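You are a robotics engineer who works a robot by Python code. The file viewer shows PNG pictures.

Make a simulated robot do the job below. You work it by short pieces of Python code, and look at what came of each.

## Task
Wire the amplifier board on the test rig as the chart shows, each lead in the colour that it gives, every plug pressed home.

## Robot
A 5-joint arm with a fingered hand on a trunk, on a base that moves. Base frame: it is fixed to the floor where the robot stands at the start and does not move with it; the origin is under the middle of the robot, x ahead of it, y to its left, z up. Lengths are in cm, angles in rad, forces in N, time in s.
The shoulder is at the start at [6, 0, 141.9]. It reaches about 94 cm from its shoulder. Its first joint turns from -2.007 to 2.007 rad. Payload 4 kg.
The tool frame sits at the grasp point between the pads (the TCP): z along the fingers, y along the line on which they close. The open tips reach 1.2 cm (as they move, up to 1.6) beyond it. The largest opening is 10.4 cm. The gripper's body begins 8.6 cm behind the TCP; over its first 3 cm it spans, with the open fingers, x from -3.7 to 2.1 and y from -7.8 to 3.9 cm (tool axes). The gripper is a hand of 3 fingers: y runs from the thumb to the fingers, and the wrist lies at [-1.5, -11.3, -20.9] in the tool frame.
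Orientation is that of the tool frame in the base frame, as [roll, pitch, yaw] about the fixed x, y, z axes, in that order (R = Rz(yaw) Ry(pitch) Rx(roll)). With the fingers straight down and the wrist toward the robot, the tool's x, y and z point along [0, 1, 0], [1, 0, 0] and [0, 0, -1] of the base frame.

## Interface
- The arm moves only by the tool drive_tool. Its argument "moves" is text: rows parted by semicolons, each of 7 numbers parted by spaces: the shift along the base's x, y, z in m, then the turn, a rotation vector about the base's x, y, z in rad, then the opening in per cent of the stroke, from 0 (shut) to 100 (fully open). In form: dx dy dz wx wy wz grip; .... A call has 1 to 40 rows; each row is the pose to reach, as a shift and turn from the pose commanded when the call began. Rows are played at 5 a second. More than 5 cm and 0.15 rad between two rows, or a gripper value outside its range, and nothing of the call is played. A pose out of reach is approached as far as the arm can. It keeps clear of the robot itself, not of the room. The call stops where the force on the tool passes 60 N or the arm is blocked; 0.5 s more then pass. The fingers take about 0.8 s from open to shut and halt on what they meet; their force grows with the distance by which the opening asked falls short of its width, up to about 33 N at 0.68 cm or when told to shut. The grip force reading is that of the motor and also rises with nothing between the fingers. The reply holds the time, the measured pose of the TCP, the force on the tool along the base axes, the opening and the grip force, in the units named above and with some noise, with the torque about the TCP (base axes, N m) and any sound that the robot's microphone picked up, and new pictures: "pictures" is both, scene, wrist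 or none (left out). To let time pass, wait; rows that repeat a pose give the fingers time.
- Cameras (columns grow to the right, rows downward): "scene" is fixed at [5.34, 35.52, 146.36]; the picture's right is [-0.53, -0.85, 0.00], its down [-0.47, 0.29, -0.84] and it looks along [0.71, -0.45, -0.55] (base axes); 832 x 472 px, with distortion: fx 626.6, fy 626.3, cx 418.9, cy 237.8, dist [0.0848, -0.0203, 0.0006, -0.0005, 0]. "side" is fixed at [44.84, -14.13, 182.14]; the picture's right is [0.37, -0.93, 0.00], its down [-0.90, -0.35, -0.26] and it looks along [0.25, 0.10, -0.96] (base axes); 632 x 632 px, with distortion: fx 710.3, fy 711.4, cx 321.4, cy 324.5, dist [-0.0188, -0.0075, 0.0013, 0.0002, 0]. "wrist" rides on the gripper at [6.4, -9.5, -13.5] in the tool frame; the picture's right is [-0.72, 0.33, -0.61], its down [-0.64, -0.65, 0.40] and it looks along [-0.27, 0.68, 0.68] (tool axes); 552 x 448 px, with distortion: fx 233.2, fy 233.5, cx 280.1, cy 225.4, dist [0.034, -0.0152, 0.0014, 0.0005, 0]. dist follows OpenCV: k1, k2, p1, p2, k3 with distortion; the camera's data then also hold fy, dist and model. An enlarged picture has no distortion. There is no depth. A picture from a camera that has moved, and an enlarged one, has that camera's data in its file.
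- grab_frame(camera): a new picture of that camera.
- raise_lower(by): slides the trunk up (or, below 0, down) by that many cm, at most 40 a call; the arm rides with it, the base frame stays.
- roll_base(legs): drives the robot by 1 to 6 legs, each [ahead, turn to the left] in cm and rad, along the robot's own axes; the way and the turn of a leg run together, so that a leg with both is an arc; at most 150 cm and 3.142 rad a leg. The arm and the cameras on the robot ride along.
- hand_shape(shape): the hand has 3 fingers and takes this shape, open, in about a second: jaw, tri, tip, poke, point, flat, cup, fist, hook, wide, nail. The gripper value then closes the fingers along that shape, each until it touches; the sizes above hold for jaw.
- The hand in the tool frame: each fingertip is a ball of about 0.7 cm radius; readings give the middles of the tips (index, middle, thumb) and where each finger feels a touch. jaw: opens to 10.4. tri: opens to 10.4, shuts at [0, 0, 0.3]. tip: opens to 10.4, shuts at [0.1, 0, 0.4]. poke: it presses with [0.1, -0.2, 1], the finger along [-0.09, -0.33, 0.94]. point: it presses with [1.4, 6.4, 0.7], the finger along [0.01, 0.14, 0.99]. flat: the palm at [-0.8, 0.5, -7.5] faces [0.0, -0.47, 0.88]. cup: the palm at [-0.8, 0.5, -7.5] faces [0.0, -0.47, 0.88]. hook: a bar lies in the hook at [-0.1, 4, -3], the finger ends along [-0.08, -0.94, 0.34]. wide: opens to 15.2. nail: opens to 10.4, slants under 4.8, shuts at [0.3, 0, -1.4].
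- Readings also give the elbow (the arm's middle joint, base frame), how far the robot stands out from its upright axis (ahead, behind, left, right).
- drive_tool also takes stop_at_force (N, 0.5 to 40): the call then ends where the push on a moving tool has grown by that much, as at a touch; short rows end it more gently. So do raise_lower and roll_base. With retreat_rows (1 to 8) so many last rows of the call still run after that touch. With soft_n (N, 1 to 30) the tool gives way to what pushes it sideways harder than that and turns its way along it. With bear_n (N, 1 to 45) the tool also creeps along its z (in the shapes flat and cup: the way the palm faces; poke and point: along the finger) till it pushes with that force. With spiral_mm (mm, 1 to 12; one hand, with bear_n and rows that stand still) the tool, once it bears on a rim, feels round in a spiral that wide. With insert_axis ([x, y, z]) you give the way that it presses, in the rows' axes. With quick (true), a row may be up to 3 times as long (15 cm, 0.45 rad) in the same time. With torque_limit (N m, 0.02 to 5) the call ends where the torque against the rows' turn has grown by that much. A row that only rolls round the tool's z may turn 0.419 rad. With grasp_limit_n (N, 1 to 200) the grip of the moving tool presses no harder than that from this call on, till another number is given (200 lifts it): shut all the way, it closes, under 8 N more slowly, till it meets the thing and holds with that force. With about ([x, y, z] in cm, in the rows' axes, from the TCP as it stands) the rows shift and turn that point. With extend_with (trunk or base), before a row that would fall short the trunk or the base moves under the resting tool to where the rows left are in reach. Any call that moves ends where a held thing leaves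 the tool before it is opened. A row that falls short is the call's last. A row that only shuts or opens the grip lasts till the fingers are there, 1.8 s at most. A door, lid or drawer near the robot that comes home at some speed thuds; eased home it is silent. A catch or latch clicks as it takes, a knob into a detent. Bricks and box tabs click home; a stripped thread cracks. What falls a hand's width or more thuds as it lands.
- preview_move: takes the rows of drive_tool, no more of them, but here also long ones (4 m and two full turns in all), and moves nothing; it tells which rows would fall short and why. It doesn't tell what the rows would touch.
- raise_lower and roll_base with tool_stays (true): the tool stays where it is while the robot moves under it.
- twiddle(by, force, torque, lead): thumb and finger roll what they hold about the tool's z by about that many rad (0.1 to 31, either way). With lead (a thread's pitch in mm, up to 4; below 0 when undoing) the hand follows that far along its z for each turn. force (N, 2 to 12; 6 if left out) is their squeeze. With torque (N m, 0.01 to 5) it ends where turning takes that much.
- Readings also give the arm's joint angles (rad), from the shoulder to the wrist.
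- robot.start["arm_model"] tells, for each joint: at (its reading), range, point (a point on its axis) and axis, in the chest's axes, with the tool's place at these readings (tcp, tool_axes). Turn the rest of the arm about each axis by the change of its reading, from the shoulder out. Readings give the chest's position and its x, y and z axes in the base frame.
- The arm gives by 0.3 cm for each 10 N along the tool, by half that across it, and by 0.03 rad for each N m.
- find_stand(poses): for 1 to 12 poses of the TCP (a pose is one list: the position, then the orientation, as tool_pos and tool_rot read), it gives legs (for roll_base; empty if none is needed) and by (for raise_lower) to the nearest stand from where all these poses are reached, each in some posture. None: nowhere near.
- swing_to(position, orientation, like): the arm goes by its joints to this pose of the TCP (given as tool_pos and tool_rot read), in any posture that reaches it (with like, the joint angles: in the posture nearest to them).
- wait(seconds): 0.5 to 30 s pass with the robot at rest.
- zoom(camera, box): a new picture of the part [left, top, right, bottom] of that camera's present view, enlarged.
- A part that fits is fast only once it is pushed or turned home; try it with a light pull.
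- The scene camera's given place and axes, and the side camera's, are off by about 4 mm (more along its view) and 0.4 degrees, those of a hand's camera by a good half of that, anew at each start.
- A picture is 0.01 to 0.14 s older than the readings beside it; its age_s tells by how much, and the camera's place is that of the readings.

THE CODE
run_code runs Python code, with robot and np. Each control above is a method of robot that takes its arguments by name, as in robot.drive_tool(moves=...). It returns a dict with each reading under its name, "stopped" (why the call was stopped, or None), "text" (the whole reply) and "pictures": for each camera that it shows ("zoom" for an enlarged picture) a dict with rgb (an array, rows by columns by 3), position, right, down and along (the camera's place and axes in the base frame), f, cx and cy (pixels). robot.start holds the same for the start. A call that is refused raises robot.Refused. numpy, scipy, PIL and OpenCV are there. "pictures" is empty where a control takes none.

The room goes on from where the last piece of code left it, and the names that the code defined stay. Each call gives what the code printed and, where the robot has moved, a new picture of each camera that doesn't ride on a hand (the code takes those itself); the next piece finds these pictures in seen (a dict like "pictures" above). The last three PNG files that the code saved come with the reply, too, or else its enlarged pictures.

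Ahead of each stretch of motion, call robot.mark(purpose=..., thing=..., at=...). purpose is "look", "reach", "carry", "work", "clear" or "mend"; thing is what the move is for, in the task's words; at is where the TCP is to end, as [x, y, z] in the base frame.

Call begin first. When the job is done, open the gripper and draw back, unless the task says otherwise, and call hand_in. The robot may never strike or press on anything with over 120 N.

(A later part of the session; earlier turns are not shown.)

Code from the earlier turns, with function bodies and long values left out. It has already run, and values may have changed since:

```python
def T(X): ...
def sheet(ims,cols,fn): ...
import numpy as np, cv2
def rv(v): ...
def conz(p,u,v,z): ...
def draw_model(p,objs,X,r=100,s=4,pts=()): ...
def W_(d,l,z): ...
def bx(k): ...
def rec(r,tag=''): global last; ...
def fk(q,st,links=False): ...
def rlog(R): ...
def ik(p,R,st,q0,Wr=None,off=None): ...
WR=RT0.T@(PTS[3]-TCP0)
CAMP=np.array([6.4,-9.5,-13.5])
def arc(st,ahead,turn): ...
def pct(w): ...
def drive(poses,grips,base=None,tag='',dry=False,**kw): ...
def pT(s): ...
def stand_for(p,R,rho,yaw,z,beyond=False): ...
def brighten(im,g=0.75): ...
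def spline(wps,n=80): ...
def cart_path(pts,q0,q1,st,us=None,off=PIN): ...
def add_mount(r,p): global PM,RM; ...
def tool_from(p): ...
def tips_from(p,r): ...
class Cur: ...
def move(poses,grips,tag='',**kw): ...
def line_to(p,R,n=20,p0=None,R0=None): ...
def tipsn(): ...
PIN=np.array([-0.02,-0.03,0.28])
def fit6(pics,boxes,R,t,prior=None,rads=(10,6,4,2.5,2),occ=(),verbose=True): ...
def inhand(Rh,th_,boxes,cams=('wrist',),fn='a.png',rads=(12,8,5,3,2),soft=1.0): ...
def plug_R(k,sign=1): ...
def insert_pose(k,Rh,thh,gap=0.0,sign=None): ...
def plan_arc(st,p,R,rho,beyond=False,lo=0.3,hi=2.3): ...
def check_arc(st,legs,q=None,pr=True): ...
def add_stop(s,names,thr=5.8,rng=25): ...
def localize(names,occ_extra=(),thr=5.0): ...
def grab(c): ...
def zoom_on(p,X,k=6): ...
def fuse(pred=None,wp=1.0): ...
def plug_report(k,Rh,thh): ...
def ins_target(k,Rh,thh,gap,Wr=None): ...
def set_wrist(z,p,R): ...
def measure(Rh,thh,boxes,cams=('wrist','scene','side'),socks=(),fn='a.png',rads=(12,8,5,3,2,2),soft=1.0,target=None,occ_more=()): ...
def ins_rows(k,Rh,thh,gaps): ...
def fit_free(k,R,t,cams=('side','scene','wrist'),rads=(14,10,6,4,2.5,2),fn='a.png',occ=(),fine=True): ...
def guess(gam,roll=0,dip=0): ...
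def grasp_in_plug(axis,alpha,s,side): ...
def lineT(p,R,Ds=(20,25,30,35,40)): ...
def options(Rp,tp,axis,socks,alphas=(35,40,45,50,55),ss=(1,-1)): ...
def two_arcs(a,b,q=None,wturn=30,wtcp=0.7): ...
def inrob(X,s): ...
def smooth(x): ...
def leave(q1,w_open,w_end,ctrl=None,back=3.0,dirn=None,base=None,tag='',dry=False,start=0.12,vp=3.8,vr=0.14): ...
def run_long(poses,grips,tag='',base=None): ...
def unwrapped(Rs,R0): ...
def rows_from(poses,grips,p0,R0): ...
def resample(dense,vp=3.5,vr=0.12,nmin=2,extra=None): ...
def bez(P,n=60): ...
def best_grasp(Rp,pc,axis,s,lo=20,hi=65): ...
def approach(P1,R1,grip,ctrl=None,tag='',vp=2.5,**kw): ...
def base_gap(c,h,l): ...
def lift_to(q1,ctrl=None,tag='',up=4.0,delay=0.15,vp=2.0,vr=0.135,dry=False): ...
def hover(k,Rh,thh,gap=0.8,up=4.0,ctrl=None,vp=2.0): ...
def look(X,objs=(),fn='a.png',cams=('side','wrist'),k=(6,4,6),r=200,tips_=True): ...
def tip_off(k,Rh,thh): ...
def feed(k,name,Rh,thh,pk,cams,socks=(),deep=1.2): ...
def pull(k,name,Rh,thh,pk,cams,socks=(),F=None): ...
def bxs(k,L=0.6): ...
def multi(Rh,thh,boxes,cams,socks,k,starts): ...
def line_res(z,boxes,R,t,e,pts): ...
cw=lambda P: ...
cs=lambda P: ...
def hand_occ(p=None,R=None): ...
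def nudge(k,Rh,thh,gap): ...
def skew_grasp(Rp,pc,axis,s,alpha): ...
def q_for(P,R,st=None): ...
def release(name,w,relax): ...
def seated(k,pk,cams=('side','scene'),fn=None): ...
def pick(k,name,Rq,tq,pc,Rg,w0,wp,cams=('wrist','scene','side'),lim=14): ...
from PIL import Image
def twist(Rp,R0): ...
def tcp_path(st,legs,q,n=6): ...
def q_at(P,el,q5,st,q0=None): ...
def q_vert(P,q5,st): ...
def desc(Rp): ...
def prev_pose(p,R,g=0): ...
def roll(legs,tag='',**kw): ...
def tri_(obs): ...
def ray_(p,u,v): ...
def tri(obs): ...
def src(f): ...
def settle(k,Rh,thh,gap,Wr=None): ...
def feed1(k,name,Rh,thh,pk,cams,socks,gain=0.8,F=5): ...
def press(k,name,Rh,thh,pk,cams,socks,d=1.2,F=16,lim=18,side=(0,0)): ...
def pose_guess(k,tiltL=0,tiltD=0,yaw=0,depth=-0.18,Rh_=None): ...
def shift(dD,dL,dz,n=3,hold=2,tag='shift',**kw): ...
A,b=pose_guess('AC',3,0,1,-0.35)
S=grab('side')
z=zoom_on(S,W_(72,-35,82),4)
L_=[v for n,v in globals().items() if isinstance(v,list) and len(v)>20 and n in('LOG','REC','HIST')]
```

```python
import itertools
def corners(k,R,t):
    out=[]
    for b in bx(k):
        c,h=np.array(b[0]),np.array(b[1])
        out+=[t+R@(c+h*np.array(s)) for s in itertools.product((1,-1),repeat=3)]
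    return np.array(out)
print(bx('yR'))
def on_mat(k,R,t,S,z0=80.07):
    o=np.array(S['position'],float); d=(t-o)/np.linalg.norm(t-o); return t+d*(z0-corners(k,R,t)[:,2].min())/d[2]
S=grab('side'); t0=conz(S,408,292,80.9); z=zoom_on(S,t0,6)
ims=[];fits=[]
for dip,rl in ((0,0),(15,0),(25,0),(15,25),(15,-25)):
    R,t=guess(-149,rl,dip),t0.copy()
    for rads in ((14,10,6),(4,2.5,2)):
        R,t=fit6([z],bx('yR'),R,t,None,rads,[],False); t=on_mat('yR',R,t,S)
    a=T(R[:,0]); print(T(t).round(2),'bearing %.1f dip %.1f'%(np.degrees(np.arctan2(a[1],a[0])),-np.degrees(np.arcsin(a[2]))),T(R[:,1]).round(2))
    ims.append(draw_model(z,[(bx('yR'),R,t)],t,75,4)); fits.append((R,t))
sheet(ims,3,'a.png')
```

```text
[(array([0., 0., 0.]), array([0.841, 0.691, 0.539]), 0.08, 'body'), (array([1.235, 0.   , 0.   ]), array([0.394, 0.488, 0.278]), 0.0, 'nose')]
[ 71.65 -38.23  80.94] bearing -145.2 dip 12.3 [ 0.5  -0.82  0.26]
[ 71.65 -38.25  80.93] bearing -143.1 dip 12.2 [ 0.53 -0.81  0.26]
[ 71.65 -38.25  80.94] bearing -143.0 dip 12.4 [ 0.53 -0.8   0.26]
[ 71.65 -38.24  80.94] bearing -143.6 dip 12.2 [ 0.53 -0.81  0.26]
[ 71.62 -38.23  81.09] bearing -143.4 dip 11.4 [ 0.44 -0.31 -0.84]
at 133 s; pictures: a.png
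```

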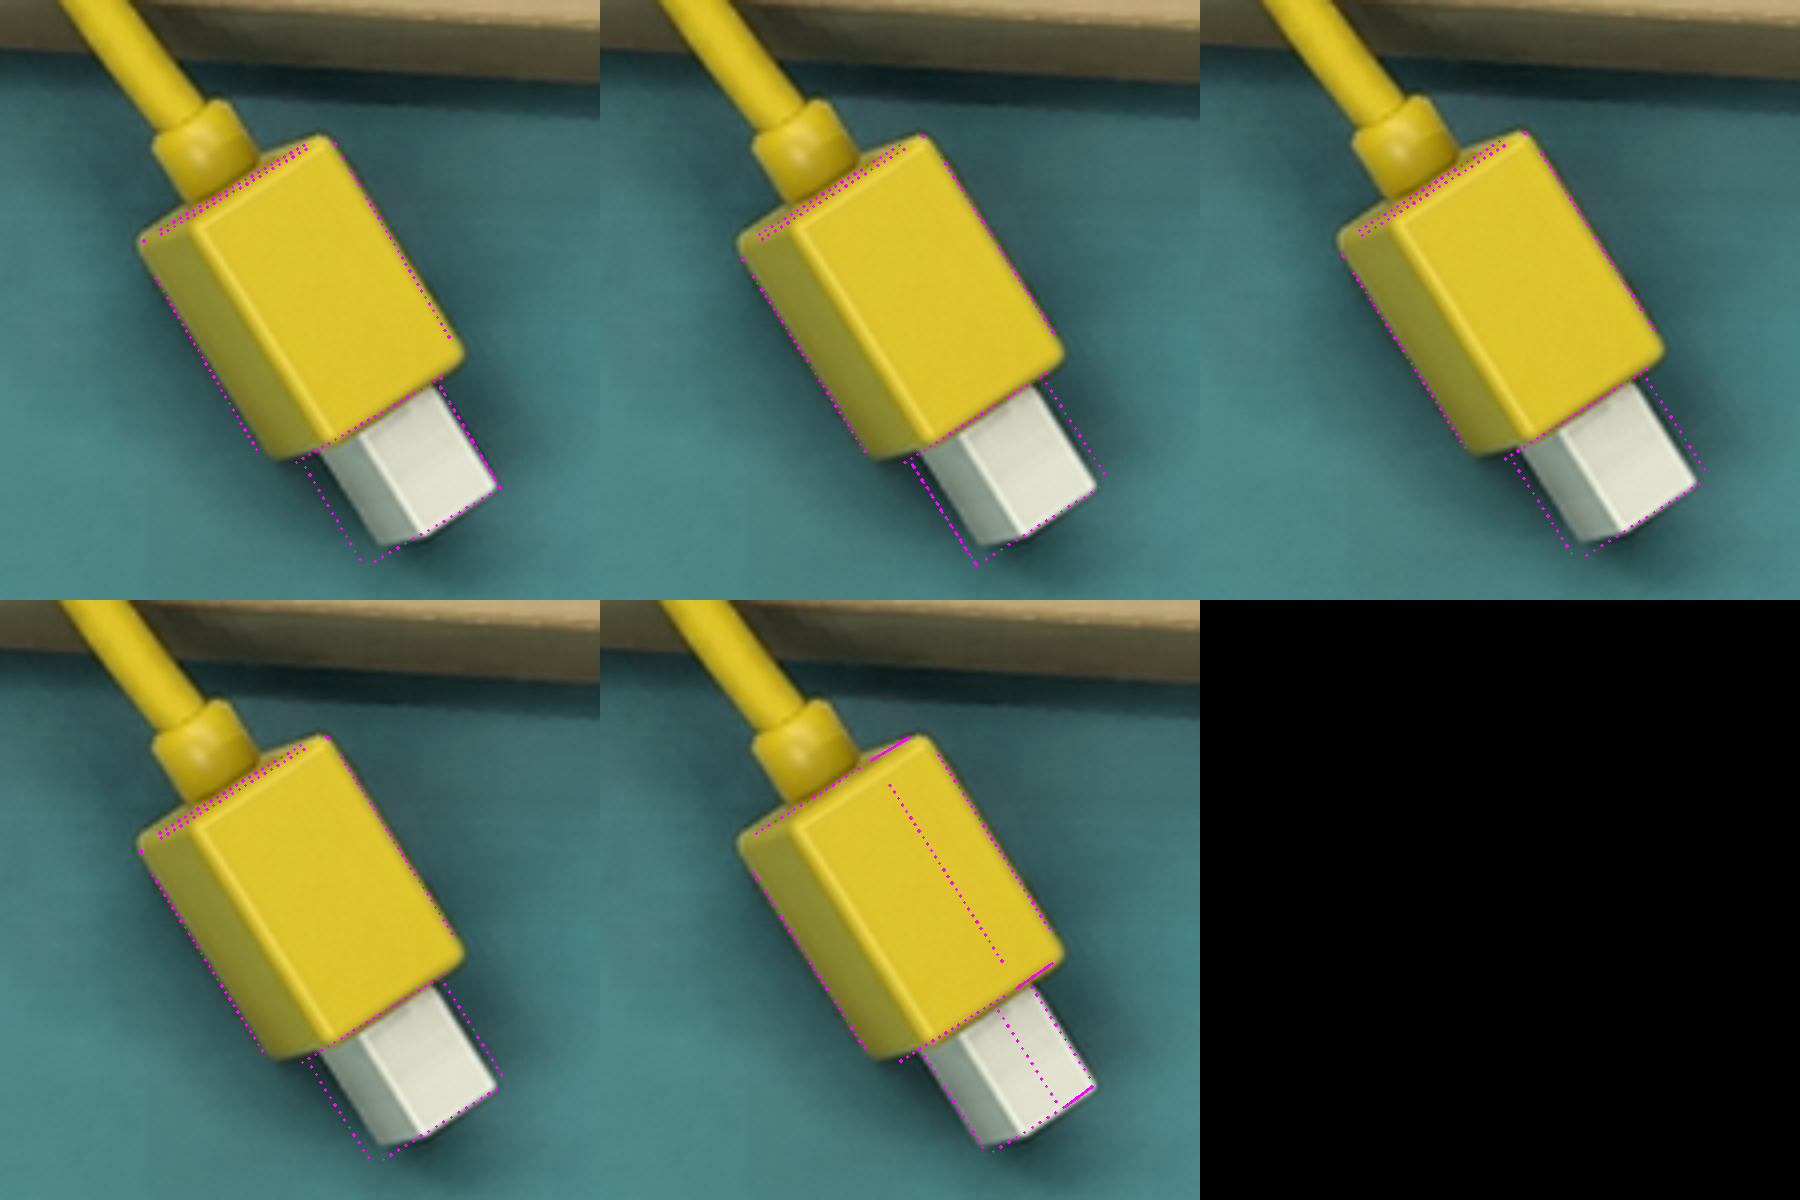

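```python
ims=[];fits=[]
for dip,rl in ((12,90),(20,95),(5,85)):
    R,t=guess(-144,rl,dip),W_(71.65,-38.24,80.95)
    for rads in ((8,6),(4,2.5,2)):
        R,t=fit6([z],bx('yR'),R,t,None,rads,[],False); t=on_mat('yR',R,t,S)
    a=T(R[:,0]); print(T(t).round(2),'bearing %.1f dip %.1f'%(np.degrees(np.arctan2(a[1],a[0])),-np.degrees(np.arcsin(a[2]))),T(R[:,1]).round(2),T(R[:,2]).round(2))
    ims.append(draw_model(z,[(bx('yR'),R,t)],t,75,4)); fits.append((R,t))
sheet(ims,3,'a.png')
Rq,tq=fits[0]
src(options); src(grasp_in_plug); src(best_grasp); src(skew_grasp)
options(Rq,tq,2,('TR','AC'),alphas=(40,50,60))
```

```text
[ 71.67 -38.22  80.98] bearing -142.5 dip 15.5 [-0.22 -0.16  0.96] [-0.61  0.79 -0.01]
[ 71.67 -38.22  80.98] bearing -142.5 dip 15.5 [-0.22 -0.16  0.96] [-0.61  0.79 -0.01]
[ 71.67 -38.22  80.98] bearing -142.5 dip 15.5 [-0.22 -0.16  0.96] [-0.61  0.79 -0.01]
options 
 Rp 2 3 axis - BTUPLE2 [] 0 bool(>) POP_JUMP_IF_FALSE2 1 JUMP_FORWARD1 -1 =>side ss GET_ITER FOR_ITER222 =>s alphas GET_ITER FOR_ITER213 =>al grasp_in_plug + NULL axis np radians + NULL|self al call1 s, side call4 =>G, Rp G @ =>R, tp R PIN @ - =>p print + NULL 's' s 'al' al 'tilt %.0f' np degrees + NULL|self np arccos + NULL|self R (2, 2) [] UNARY_NEGATIVE call1 call1 % 'pick' lineT + NULL p, R call2 call7 POP_TOP socks GET_ITER FOR_ITER86 =>k (1, -1) GET_ITER FOR_ITER77 =>sign insert_pose + NULL k, G T PIN -0.7 sign call5 UNPACK_SEQUENCE2 =>pi_, Ri Ri RAX @ Dv @ 0 bool(>) POP_JUMP_IF_TRUE2 JUMP_BACKWARD55 print + NULL '          ' k, sign lineT + NULL pi_, Ri call2 call4 POP_TOP JUMP_BACKWARD79 END_FOR POP_TOP JUMP_BACKWARD88 END_FOR POP_TOP JUMP_BACKWARD215 END_FOR POP_TOP JUMP_BACKWARD224 END_FOR POP_TOP RETURN_CONST0
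grasp_in_plug 
 np array + NULL|self BLIST0 (1.0, 0, 0) LIST_EXTEND1 call1 =>a np eye + NULL|self 3 call1 3 axis - [] side * =>up np sin + NULL|self alpha call1 a * np cos + NULL|self alpha call1 up * - =>z, s np cos + NULL|self alpha call1 a * np sin + NULL|self alpha call1 up * + * =>x np stack + NULL|self x np cross + NULL|self z, x call2 z BLIST3 1 call2 RETURN_VALUE
best_grasp 
 MAKE_CELL0 MAKE_CELL1 MAKE_CELL2 MAKE_CELL3 MAKE_CELL9 Rp 2 3 axis - BTUPLE2 [] 0 bool(>) POP_JUMP_IF_FALSE2 1 JUMP_FORWARD1 -1 =>side Rp axis pc s side BTUPLE5 <code object <lambda> at MAKE_FUNCTION SET_FUNCTION_ATTRIBUTE8 =>f brentq + NULL f np radians + NULL|self lo call1 np radians + NULL|self hi call1 call3 =>al grasp_in_plug + NULL axis al s side call4 =>G print + NULL '   alpha' np degrees + NULL|self al call1 round + NULL|self 1 call1 call2 POP_TOP G Rp G @ BTUPLE2 RETURN_VALUE
skew_grasp 
 MAKE_CELL1 MAKE_CELL8 Rp 2 3 axis - BTUPLE2 [] 0 bool(>) POP_JUMP_IF_FALSE2 1 JUMP_FORWARD1 -1 =>side grasp_in_plug + NULL axis np radians + NULL|self alpha call1 s, side call4 =>G, Rp G @ =>R brentq + NULL R pc BTUPLE2 <code object <lambda> at MAKE_FUNCTION SET_FUNCTION_ATTRIBUTE8 -0.4 0.4 call3 =>d print + NULL '   skew' np degrees + NULL|self d call1 round + NULL|self 1 call1 call2 POP_TOP Rz + NULL d call1 R @ RETURN_VALUE
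s 1 al 40 tilt 25 pick az  -23.6B wrist [ 87. -41. 100.] cam [ 77. -46.  96.] | (20,-12;73) (25,-14;67) (30,-16;62) (35,-18;56) (40,-21;51)
           TR -1 az   44.4  wrist [ 71. -23.  99.] cam [ 71. -21.  88.] | (20,-73;71) (25,-68;64) (30,-63;57) (35,-58;50) (40,-53;43)
           AC -1 az   44.4  wrist [ 65. -32.  99.] cam [ 66. -30.  88.] | (20,-77;64) (25,-72;57) (30,-67;50) (35,-62;43) (40,-57;36)
s 1 al 50 tilt 35 pick az  -15.5B wrist [ 89. -39.  98.] cam [ 79. -44.  96.] | (20,-20;72) (25,-21;66) (30,-23;61) (35,-24;56) (40,-26;51)
           TR -1 az   49.4  wrist [ 73. -23. 101.] cam [ 72. -21.  90.] | (20,-85;82) (25,-79;74) (30,-74;67) (35,-68;59) (40,-62;51)
           AC -1 az   49.4  wrist [ 68. -32. 101.] cam [ 67. -30.  90.] | (20,-89;74) (25,-83;66) (30,-77;59) (35,-71;51) (40,-65;43)
s 1 al 60 tilt 45 pick az   -9.5B wrist [ 91. -37.  95.] cam [ 81. -43.  95.] | (20,-26;72) (25,-26;67) (30,-27;62) (35,-28;57) (40,-29;52)
           TR -1 az   56.3  wrist [ 77. -23. 103.] cam [ 74. -21.  93.] | (20,-108;102) (25,-100;93) (30,-93;84) (35,-85;75) (40,-78;66)
           AC -1 az   56.3  wrist [ 71. -32. 103.] cam [ 68. -30.  93.] | (20,-109;93) (25,-102;84) (30,-94;75) (35,-87;66) (40,-79;57)
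s -1 al 40 tilt 25 pick az  -81.3  wrist [ 71. -25. 101.] cam [ 75. -24.  91.] | (20,305;334) (25,273;301) (30,240;268) (35,208;235) (40,175;202)
           TR -1 az  -44.7  wrist [69. -0. 96.] cam [80. -2. 98.] | (20,48;69) (25,43;62) (30,38;55) (35,33;48) (40,28;41)
           AC -1 az  -44.7  wrist [ 64. -10.  96.] cam [ 74. -11.  98.] | (20,34;61) (25,29;54) (30,24;47) (35,19;40) (40,14;33)
s -1 al 50 tilt 35 pick az  -89.4  wrist [ 73. -23.  99.] cam [ 76. -23.  89.] | (20,4777;4800) (25,4327;4350) (30,3877;3900) (35,3427;3450) (40,2977;2999)
           TR -1 az  -49.7  wrist [71. -0. 99.] cam [82. -2. 99.] | (20,60;79) (25,54;71) (30,48;64) (35,42;56) (40,37;48)
           AC -1 az  -49.7  wrist [ 66. -10.  99.] cam [ 77. -11.  99.] | (20,45;71) (25,39;63) (30,33;56) (35,27;48) (40,21;40)
s -1 al 60 tilt 45 pick az   84.6B wrist [ 76. -21.  97.] cam [ 77. -22.  86.] | (20,-613;595) (25,-560;541) (30,-507;488) (35,-453;435) (40,-400;381)
           TR -1 az  -56.6  wrist [ 74.  -0. 101.] cam [85. -2. 99.] | (20,82;98) (25,74;89) (30,67;80) (35,59;71) (40,51;62)
           AC -1 az  -56.6  wrist [ 69. -10. 101.] cam [ 79. -11.  99.] | (20,65;89) (25,57;80) (30,49;71) (35,42;62) (40,34;53)
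at 133 s; pictures: a.png
```

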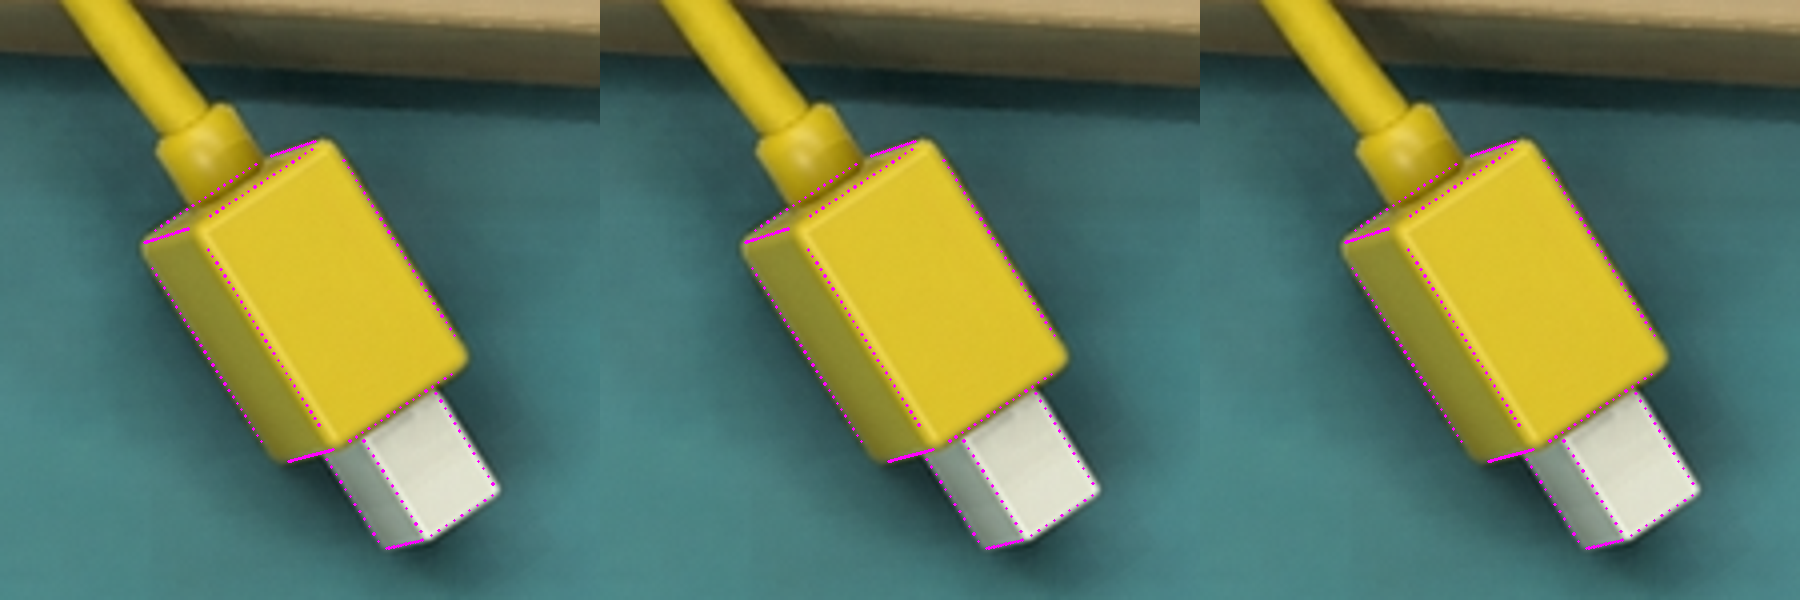

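```python
for q0 in (-1.9,-1.75,-1.6,-1.45,-1.2,-0.9):
    out=[]
    for q1_ in (0.8,0.65,0.5,0.35,0.2):
        p,R=fk(np.array([q0,q1_,1.9,0.6,-0.8]),Cur.st); tx=prev_pose(p,R); ok=tx.startswith('every')
        out.append((q1_,ok))
        if not ok: break
    print(q0,out)
G=grasp_in_plug(2,np.radians(40),1,1 if Rq[2,1]>0 else -1); Rg=Rq@G; pg=tq-Rg@PIN
for rho in (54,58,62):
    s2,yaw,leg=plan_arc(Cur.st,pg,Rg,rho,True,0.0,2.0); print(rho,pT(s2),np.degrees(yaw).round(),np.round(leg,2),q_for(pg,Rg,s2)); check_arc(Cur.st,[leg])
pI,RI=insert_pose('AC',G.T,PIN,0.0,-1)
for rho,yaw in ((33,100),(36,100),(36,92),(39,100),(33,92)):
    s3=stand_for(pI,RI,rho,np.radians(yaw),135); print(rho,yaw,pT(s3),q_for(pI,RI,s3)); check_arc(s3,[(0.01,0.0001)])
```

```text
-1.9 [(0.8, False)]
-1.75 [(0.8, True), (0.65, True), (0.5, True), (0.35, True), (0.2, True)]
-1.6 [(0.8, True), (0.65, True), (0.5, True), (0.35, True), (0.2, True)]
-1.45 [(0.8, True), (0.65, True), (0.5, True), (0.35, True), (0.2, True)]
-1.2 [(0.8, True), (0.65, True), (0.5, True), (0.35, True), (0.2, True)]
-0.9 [(0.8, True), (0.65, True), (0.5, True), (0.35, True), (0.2, True)]
54 [ 33.11 -14.82 120.17 -49.12] 26.0 [45.66  1.13] [-0.449  1.205  1.412  1.276 -2.486]
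   end [ 33.11 -14.82 120.17 -49.12] clearance leg, mast-table, mast-table2 [ 8.2  9.4 58.4] 
58 [ 30.08 -12.74 120.17 -56.67] 33.0 [42.6   0.99] [-0.58   1.289  1.204  1.399 -2.486]
   end [ 30.08 -12.74 120.17 -56.67] clearance leg, mast-table, mast-table2 [ 8.1  9.3 62.3] 
62 [ 27.15 -10.73 120.17 -64.8 ] 41.0 [39.9   0.85] [-0.722  1.403  0.943  1.547 -2.487]
   end [ 27.15 -10.73 120.17 -64.8 ] clearance leg, mast-table, mast-table2 [ 8.   9.1 66.3] 
33 100 [ 38.5  -50.33 135.   -55.62] [-1.749  1.457  1.825 -1.173 -1.101]
   end [ 38.51 -50.34 135.   -55.61] clearance leg, mast-table, mast-table2 [ 6.   5.6 24.4] 
36 100 [ 36.36 -52.43 135.   -55.62] [-1.748  1.458  1.741 -1.089 -1.101]
   end [ 36.36 -52.44 135.   -55.61] clearance leg, mast-table, mast-table2 [ 4.8  7.7 22.3] 
36 92 [ 35.7  -52.95 135.   -47.62] [-1.609  1.458  1.741 -1.089 -1.101]
   end [ 35.71 -52.96 135.   -47.61] clearance leg, mast-table, mast-table2 [ 4.3 10.  19.9] 
39 100 [ 34.21 -54.53 135.   -55.62] [-1.748  1.466  1.648 -1.004 -1.102]
   end [ 34.22 -54.54 135.   -55.61] clearance leg, mast-table, mast-table2 [ 3.7  9.8 20.2] 
33 92 [ 37.85 -50.85 135.   -47.62] [-1.609  1.457  1.825 -1.173 -1.101]
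   end [ 37.85 -50.86 135.   -47.61] clearance leg, mast-table, mast-table2 [ 5.4  7.8 22. ]
at 133 s; pictures: scene, side
```

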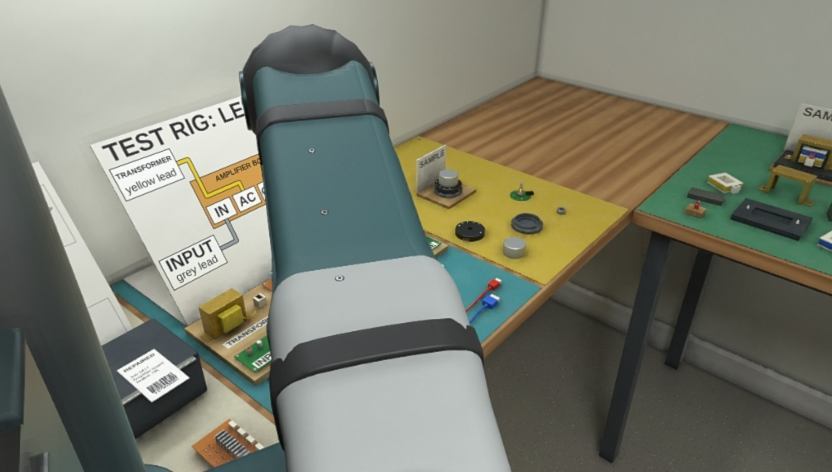

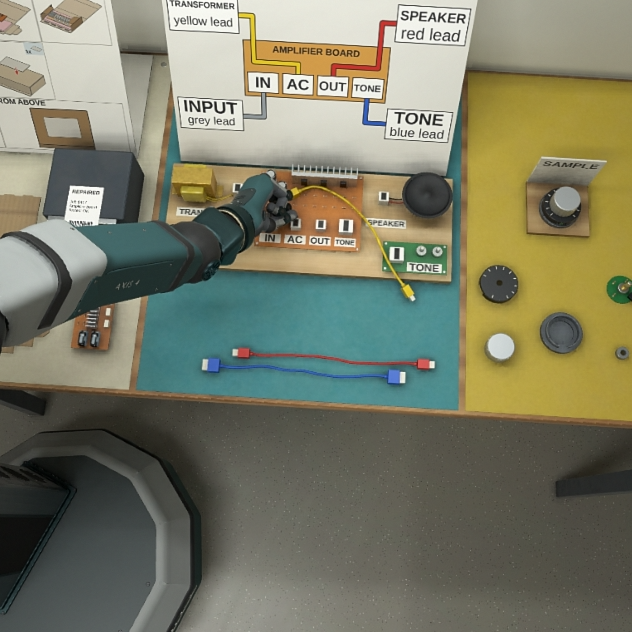

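```python
def best_vert(P,Rs,st,lo=-2.9,hi=2.9):
    best=None
    for q5 in np.arange(lo,hi,0.1):
        q,c=q_vert(P,q5,st); R=fk(q,st)[1]; cost=sum(np.linalg.norm(rlog(R@X.T))**2 for X in Rs)
        if c<1e-4 and (best is None or cost<best[0]): best=(cost,q)
    return best[1]
q1=best_vert(W_(68,-22,92.5),[Cur.R,Rg],Cur.st,-2.9,0); print(q1)
p1,R1=fk(q1,Cur.st)
poses,grips=leave(q1,0.0,2.3,back=4.0,dirn=W_(-0.15,-0.35,1),dry=True,start=0.25)
robot.mark(purpose='mend',thing='yellow lead',at=p1.round(1).tolist())
run_long(poses[2:],grips[2:],'back off AC')
S=grab('side'); z=zoom_on(S,W_(84,-21,82.5),5); Image.fromarray(z['rgb']).resize((1000,1000)).save('a.png')
Image.fromarray(brighten(grab('wrist')['rgb'])).resize((1104,896)).save('b.png')
```

```text
[-1.254  1.055  1.13   0.956 -1.9  ]
19 [[81.0, -20.0, 84.0], [80.0, -21.0, 86.0], [77.0, -22.0, 91.0], [74.0, -22.0, 92.0], [70.0, -22.0, 93.0]]
t 133.4 stopped stopped in row 1: the held thing left the tool; the commanded pose is now the measured one TCP(D,L,z) [ 81.1  -20.3   83.89] F [ 8.5 -0.3  0.2] tq [0.04, -0.06, 0.01] w 0.0 gf 18.3 q [-1.36   1.19   1.398 -0.363 -0.801] stand [ 26.46  27.9  120.08] -113.55
    fingertips: [[0.23, 0.27, 0.31], [-0.99, -0.23, -5.78], [-0.45, 0.54, -0.18]]
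    touch: [[0.05, 0.37, 0.6], -, -]
    joints allow a turn about the tool's z of: [0.0, 0.0]
    stopped in row 1: the held thing left the tool; the commanded pose is now the measured one
    off aim [13.06  1.59 -8.89] [ -6.81 -54.04 -52.67]
at 133 s; pictures: scene, side, a.png, b.png
```

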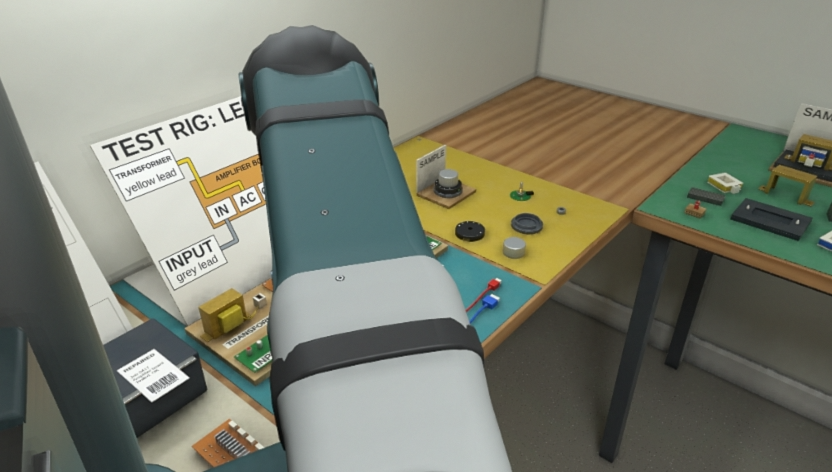

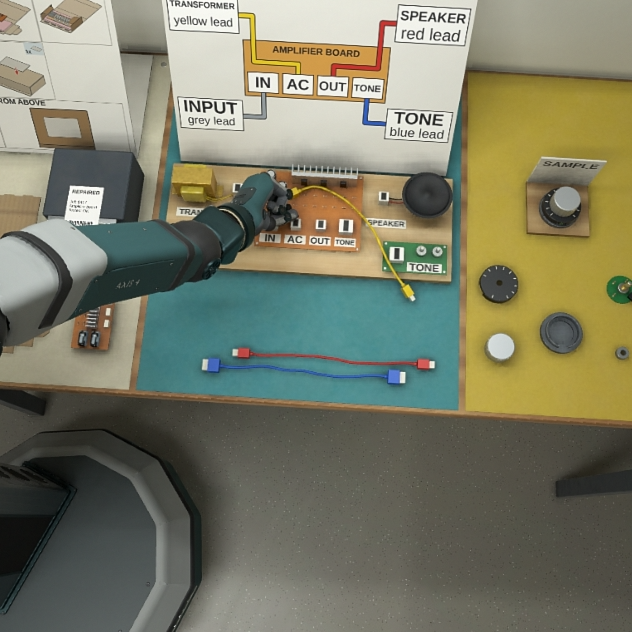

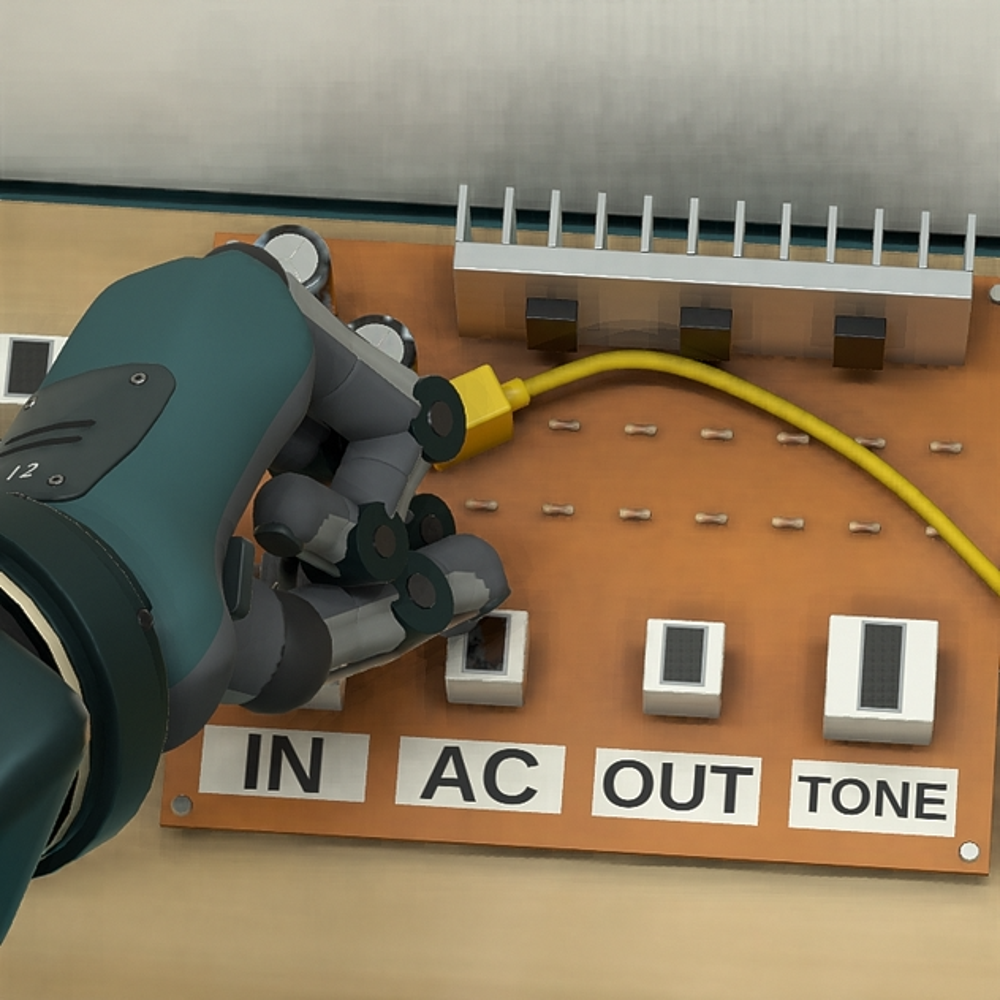

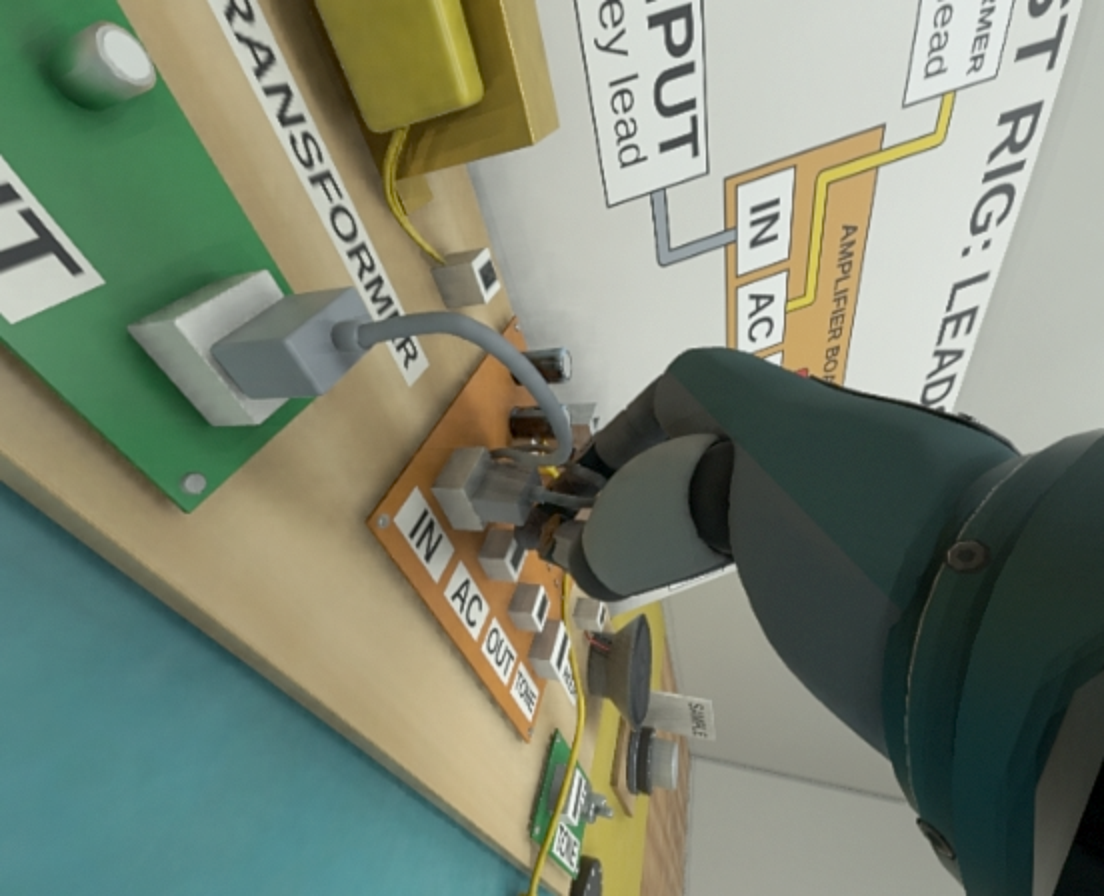

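```python
fuse()
poses,grips=leave(q1,1.2,2.3,back=4.0,dirn=W_(-0.05,-0.3,1),dry=True,start=0.25)
poses[1]=(poses[1][0]+[0,0,0.3],poses[1][1])
robot.mark(purpose='mend',thing='yellow lead',at=p1.round(1).tolist())
run_long(poses[1:2]+poses[3:],np.r_[grips[1:2],grips[3:]],'back off AC')
S=grab('side'); z=zoom_on(S,W_(84,-21,82.5),5); Image.fromarray(z['rgb']).resize((1000,1000)).save('a.png')
Image.fromarray(brighten(grab('wrist')['rgb'])).resize((1104,896)).save('b.png')
```

```text
19 [[81.0, -20.0, 84.0], [81.0, -21.0, 86.0], [78.0, -22.0, 91.0], [74.0, -22.0, 92.0], [70.0, -22.0, 92.0]]
t 137.3 stopped None TCP(D,L,z) [ 67.63 -21.74  92.68] F [-0.6 -1.  -0.8] tq [-0.01, -0.04, -0.01] w 2.04 gf 0.0 q [-1.25   1.052  1.14   0.951 -1.904] stand [ 26.47  28.08 120.24] -113.58
    fingertips: [[0.0, 1.79, 0.37], [-0.95, -0.41, -4.64], [-0.05, -1.9, 0.24]]
    joints allow a turn about the tool's z of: [0.0, 0.0]
    off aim [-0.31  0.02  0.06] [ 0.08  0.03 -0.  ]
at 137 s; pictures: scene, side, a.png, b.png
```

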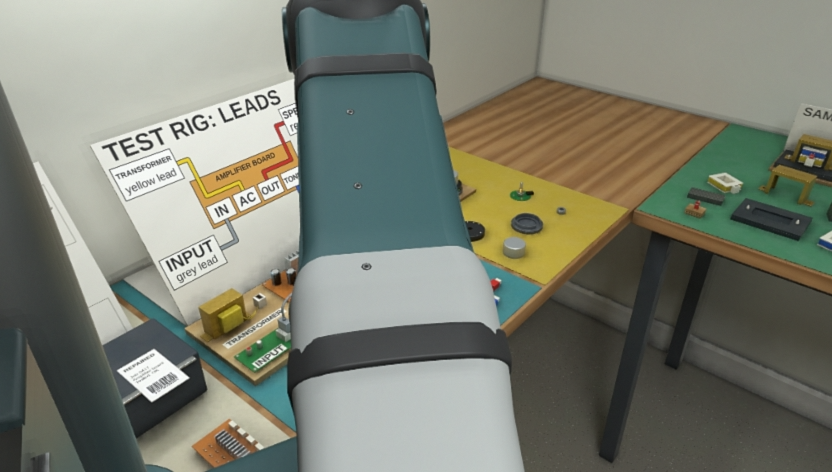

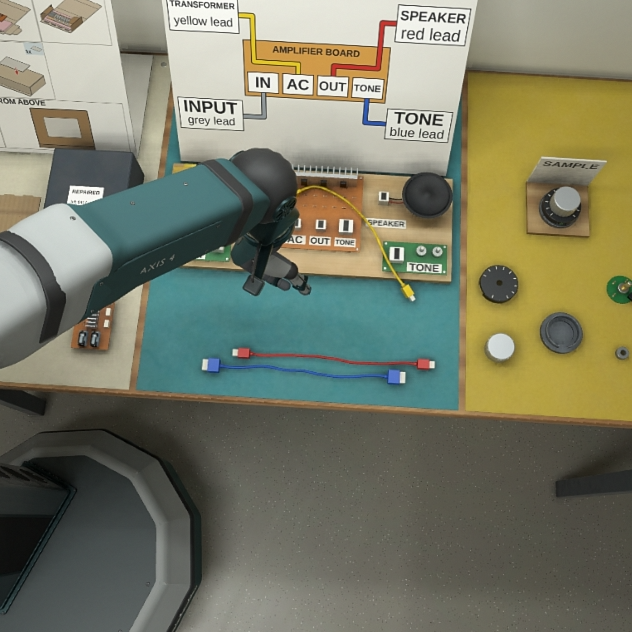

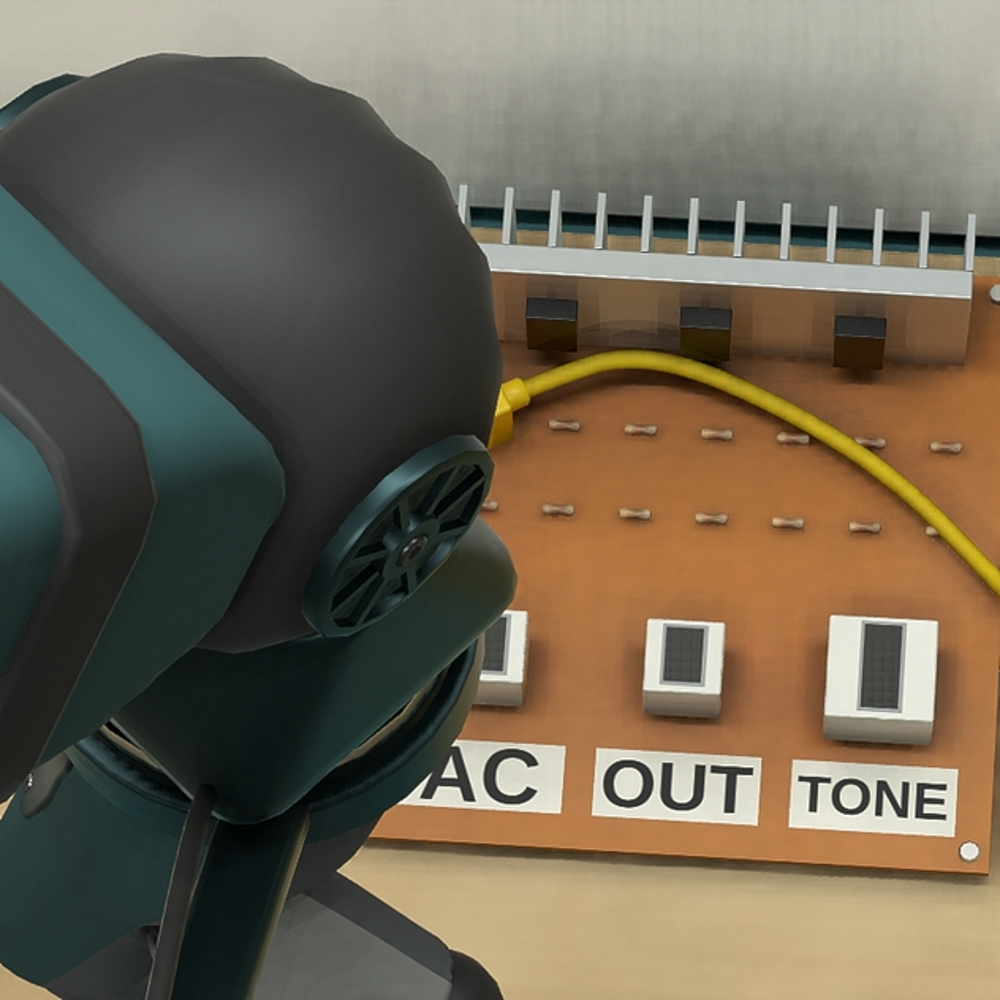

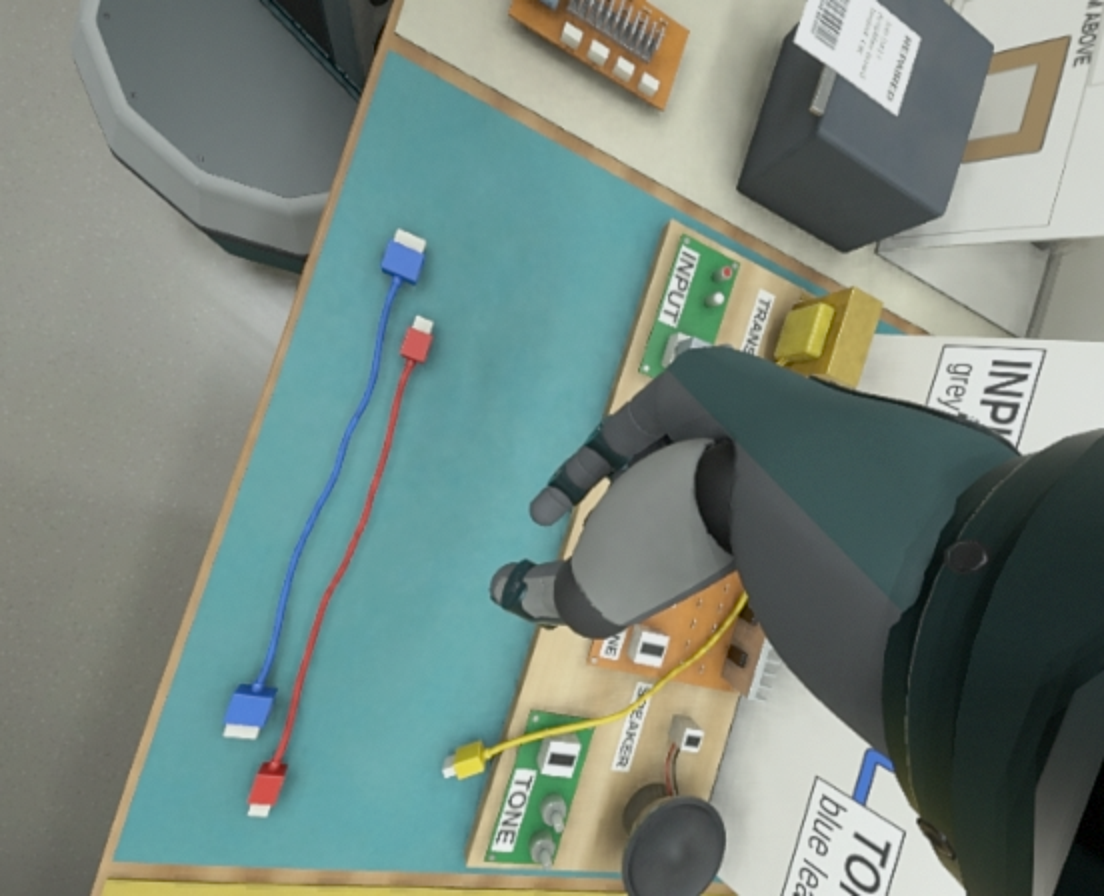

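```python
Rq2,tq2=fit_free('yR',Rq,tq,cams=('side','wrist'),rads=(14,8,5,3,2),fn='a.png',fine=False)
print(corners('yR',Rq2,tq2)[:,2].min())
G=grasp_in_plug(2,np.radians(40),1,1 if Rq[2,1]>0 else -1); Rg=Rq@G; pg=tq-Rg@PIN
s2,yaw,leg=plan_arc(Cur.st,pg,Rg,60,True,0.0,2.0); print(pT(s2),np.round(leg,2),q_for(pg,Rg,s2)); check_arc(Cur.st,[leg])
def follow(legs,n=4):
    qq=Cur.q; st=Cur.st.copy()
    for a,t in legs:
        for u in np.arange(1,n+1)/n:
            s=arc(st,a*u,t*u); qq,e,er=ik(Cur.p,Cur.R,s,qq); print('    ',qq.round(2),np.round(e,2),np.degrees(np.linalg.norm(er)).round(1))
        st=arc(st,a,t)
follow([leg])
for nm,v in (('wrist',WR),('cam',CAMP),('index knuckle',np.array([0,3.3,-3.5])),('thumb joint',np.array([0,-2.6,-1.2])),('index joint',np.array([0,2.6,-0.7])),('thumb base',np.array([2.1,-7.8,-8.6])),('body low',np.array([-3.7,0,-8.6])),('middle',np.array([-2.8,2,-4.0]))): print(nm,T(pg+Rg@v).round(1))
```

```text
fit: n [191, 192] median px 0.4 sd [0.01 0.   0.01] [0.3 0.3 0.3]
   yR [ 71.73 -38.23  80.83] nose bearing -143.1, dip 14.4 width axis [-0.2  -0.15  0.97] thickness axis [-0.6   0.8  -0.01]
79.95100236267182
[ 28.57 -11.74 120.17 -60.37] [41.31  0.93] [-0.645  1.341  1.083  1.469 -2.487]
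   end [ 28.57 -11.74 120.17 -60.37] clearance leg, mast-table, mast-table2 [ 8.2  9.4 64.2] 
     [-1.17  0.91  1.42  0.81 -1.75] 0.0 0.1
     [-1.1   0.79  1.68  0.68 -1.59] 0.0 0.1
     [-1.04  0.67  1.93  0.55 -1.42] 0.0 0.1
     [-1.    0.56  2.17  0.42 -1.23] 0.0 0.1
wrist [ 86.5 -40.9  99.7]
cam [ 77.3 -45.7  96.2]
index knuckle [ 70.9 -34.6  84.4]
thumb joint [ 73.7 -39.9  82.3]
index joint [ 70.4 -35.9  81.9]
thumb base [ 77.8 -43.3  90. ]
body low [ 77.2 -33.9  87.5]
middle [ 73.9 -34.   83.7]
at 137 s; pictures: a.png
```

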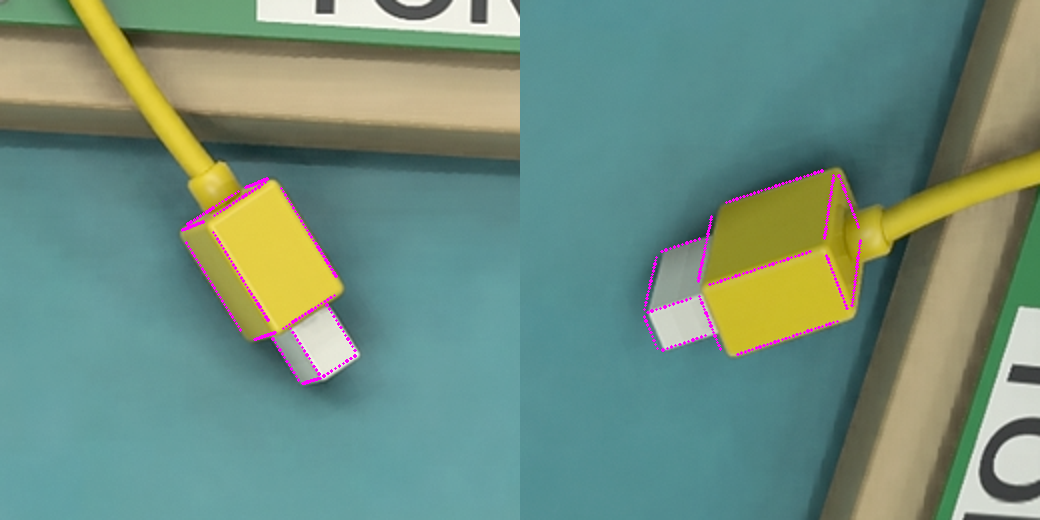

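```python
Rq=rv(0.5*rlog(Rq2@Rq.T))@Rq; tq=0.5*(tq+tq2)
G=grasp_in_plug(2,np.radians(40),1,1 if Rq[2,1]>0 else -1); Rg=Rq@G; pg=tq-Rg@PIN
s2,yaw,leg=plan_arc(Cur.st,pg,Rg,60,True,0.0,2.0)
robot.mark(purpose='reach',thing='yellow lead, free plug',at=Cur.p.round(1).tolist())
r=roll([leg],'to yR',tool_stays=True)
G,Rg=best_grasp(Rq,tq,2,1)
S=grab('side'); z=zoom_on(S,W_(84,-18,82.5),4); Image.fromarray(z['rgb']).resize((900,900)).save('a.png')
```

```text
t 146.6 stopped None TCP(D,L,z) [ 67.41 -23.08  92.62] F [-0.9 -0.5  0.4] tq [-0.04, -0.03, 0.01] w 2.04 gf 0.1 q [-1.     0.555  2.169  0.412 -1.229] stand [ 28.35 -12.79 120.19] -60.81
    fingertips: [[0.0, 1.79, 0.37], [-0.95, -0.41, -4.64], [-0.05, -1.9, 0.24]]
    wanted [ 28.64 -11.91 120.17 -60.2 ] got [ 28.36 -12.81 120.17 -60.77]
   alpha 41.5
at 147 s; pictures: scene, side, a.png
```

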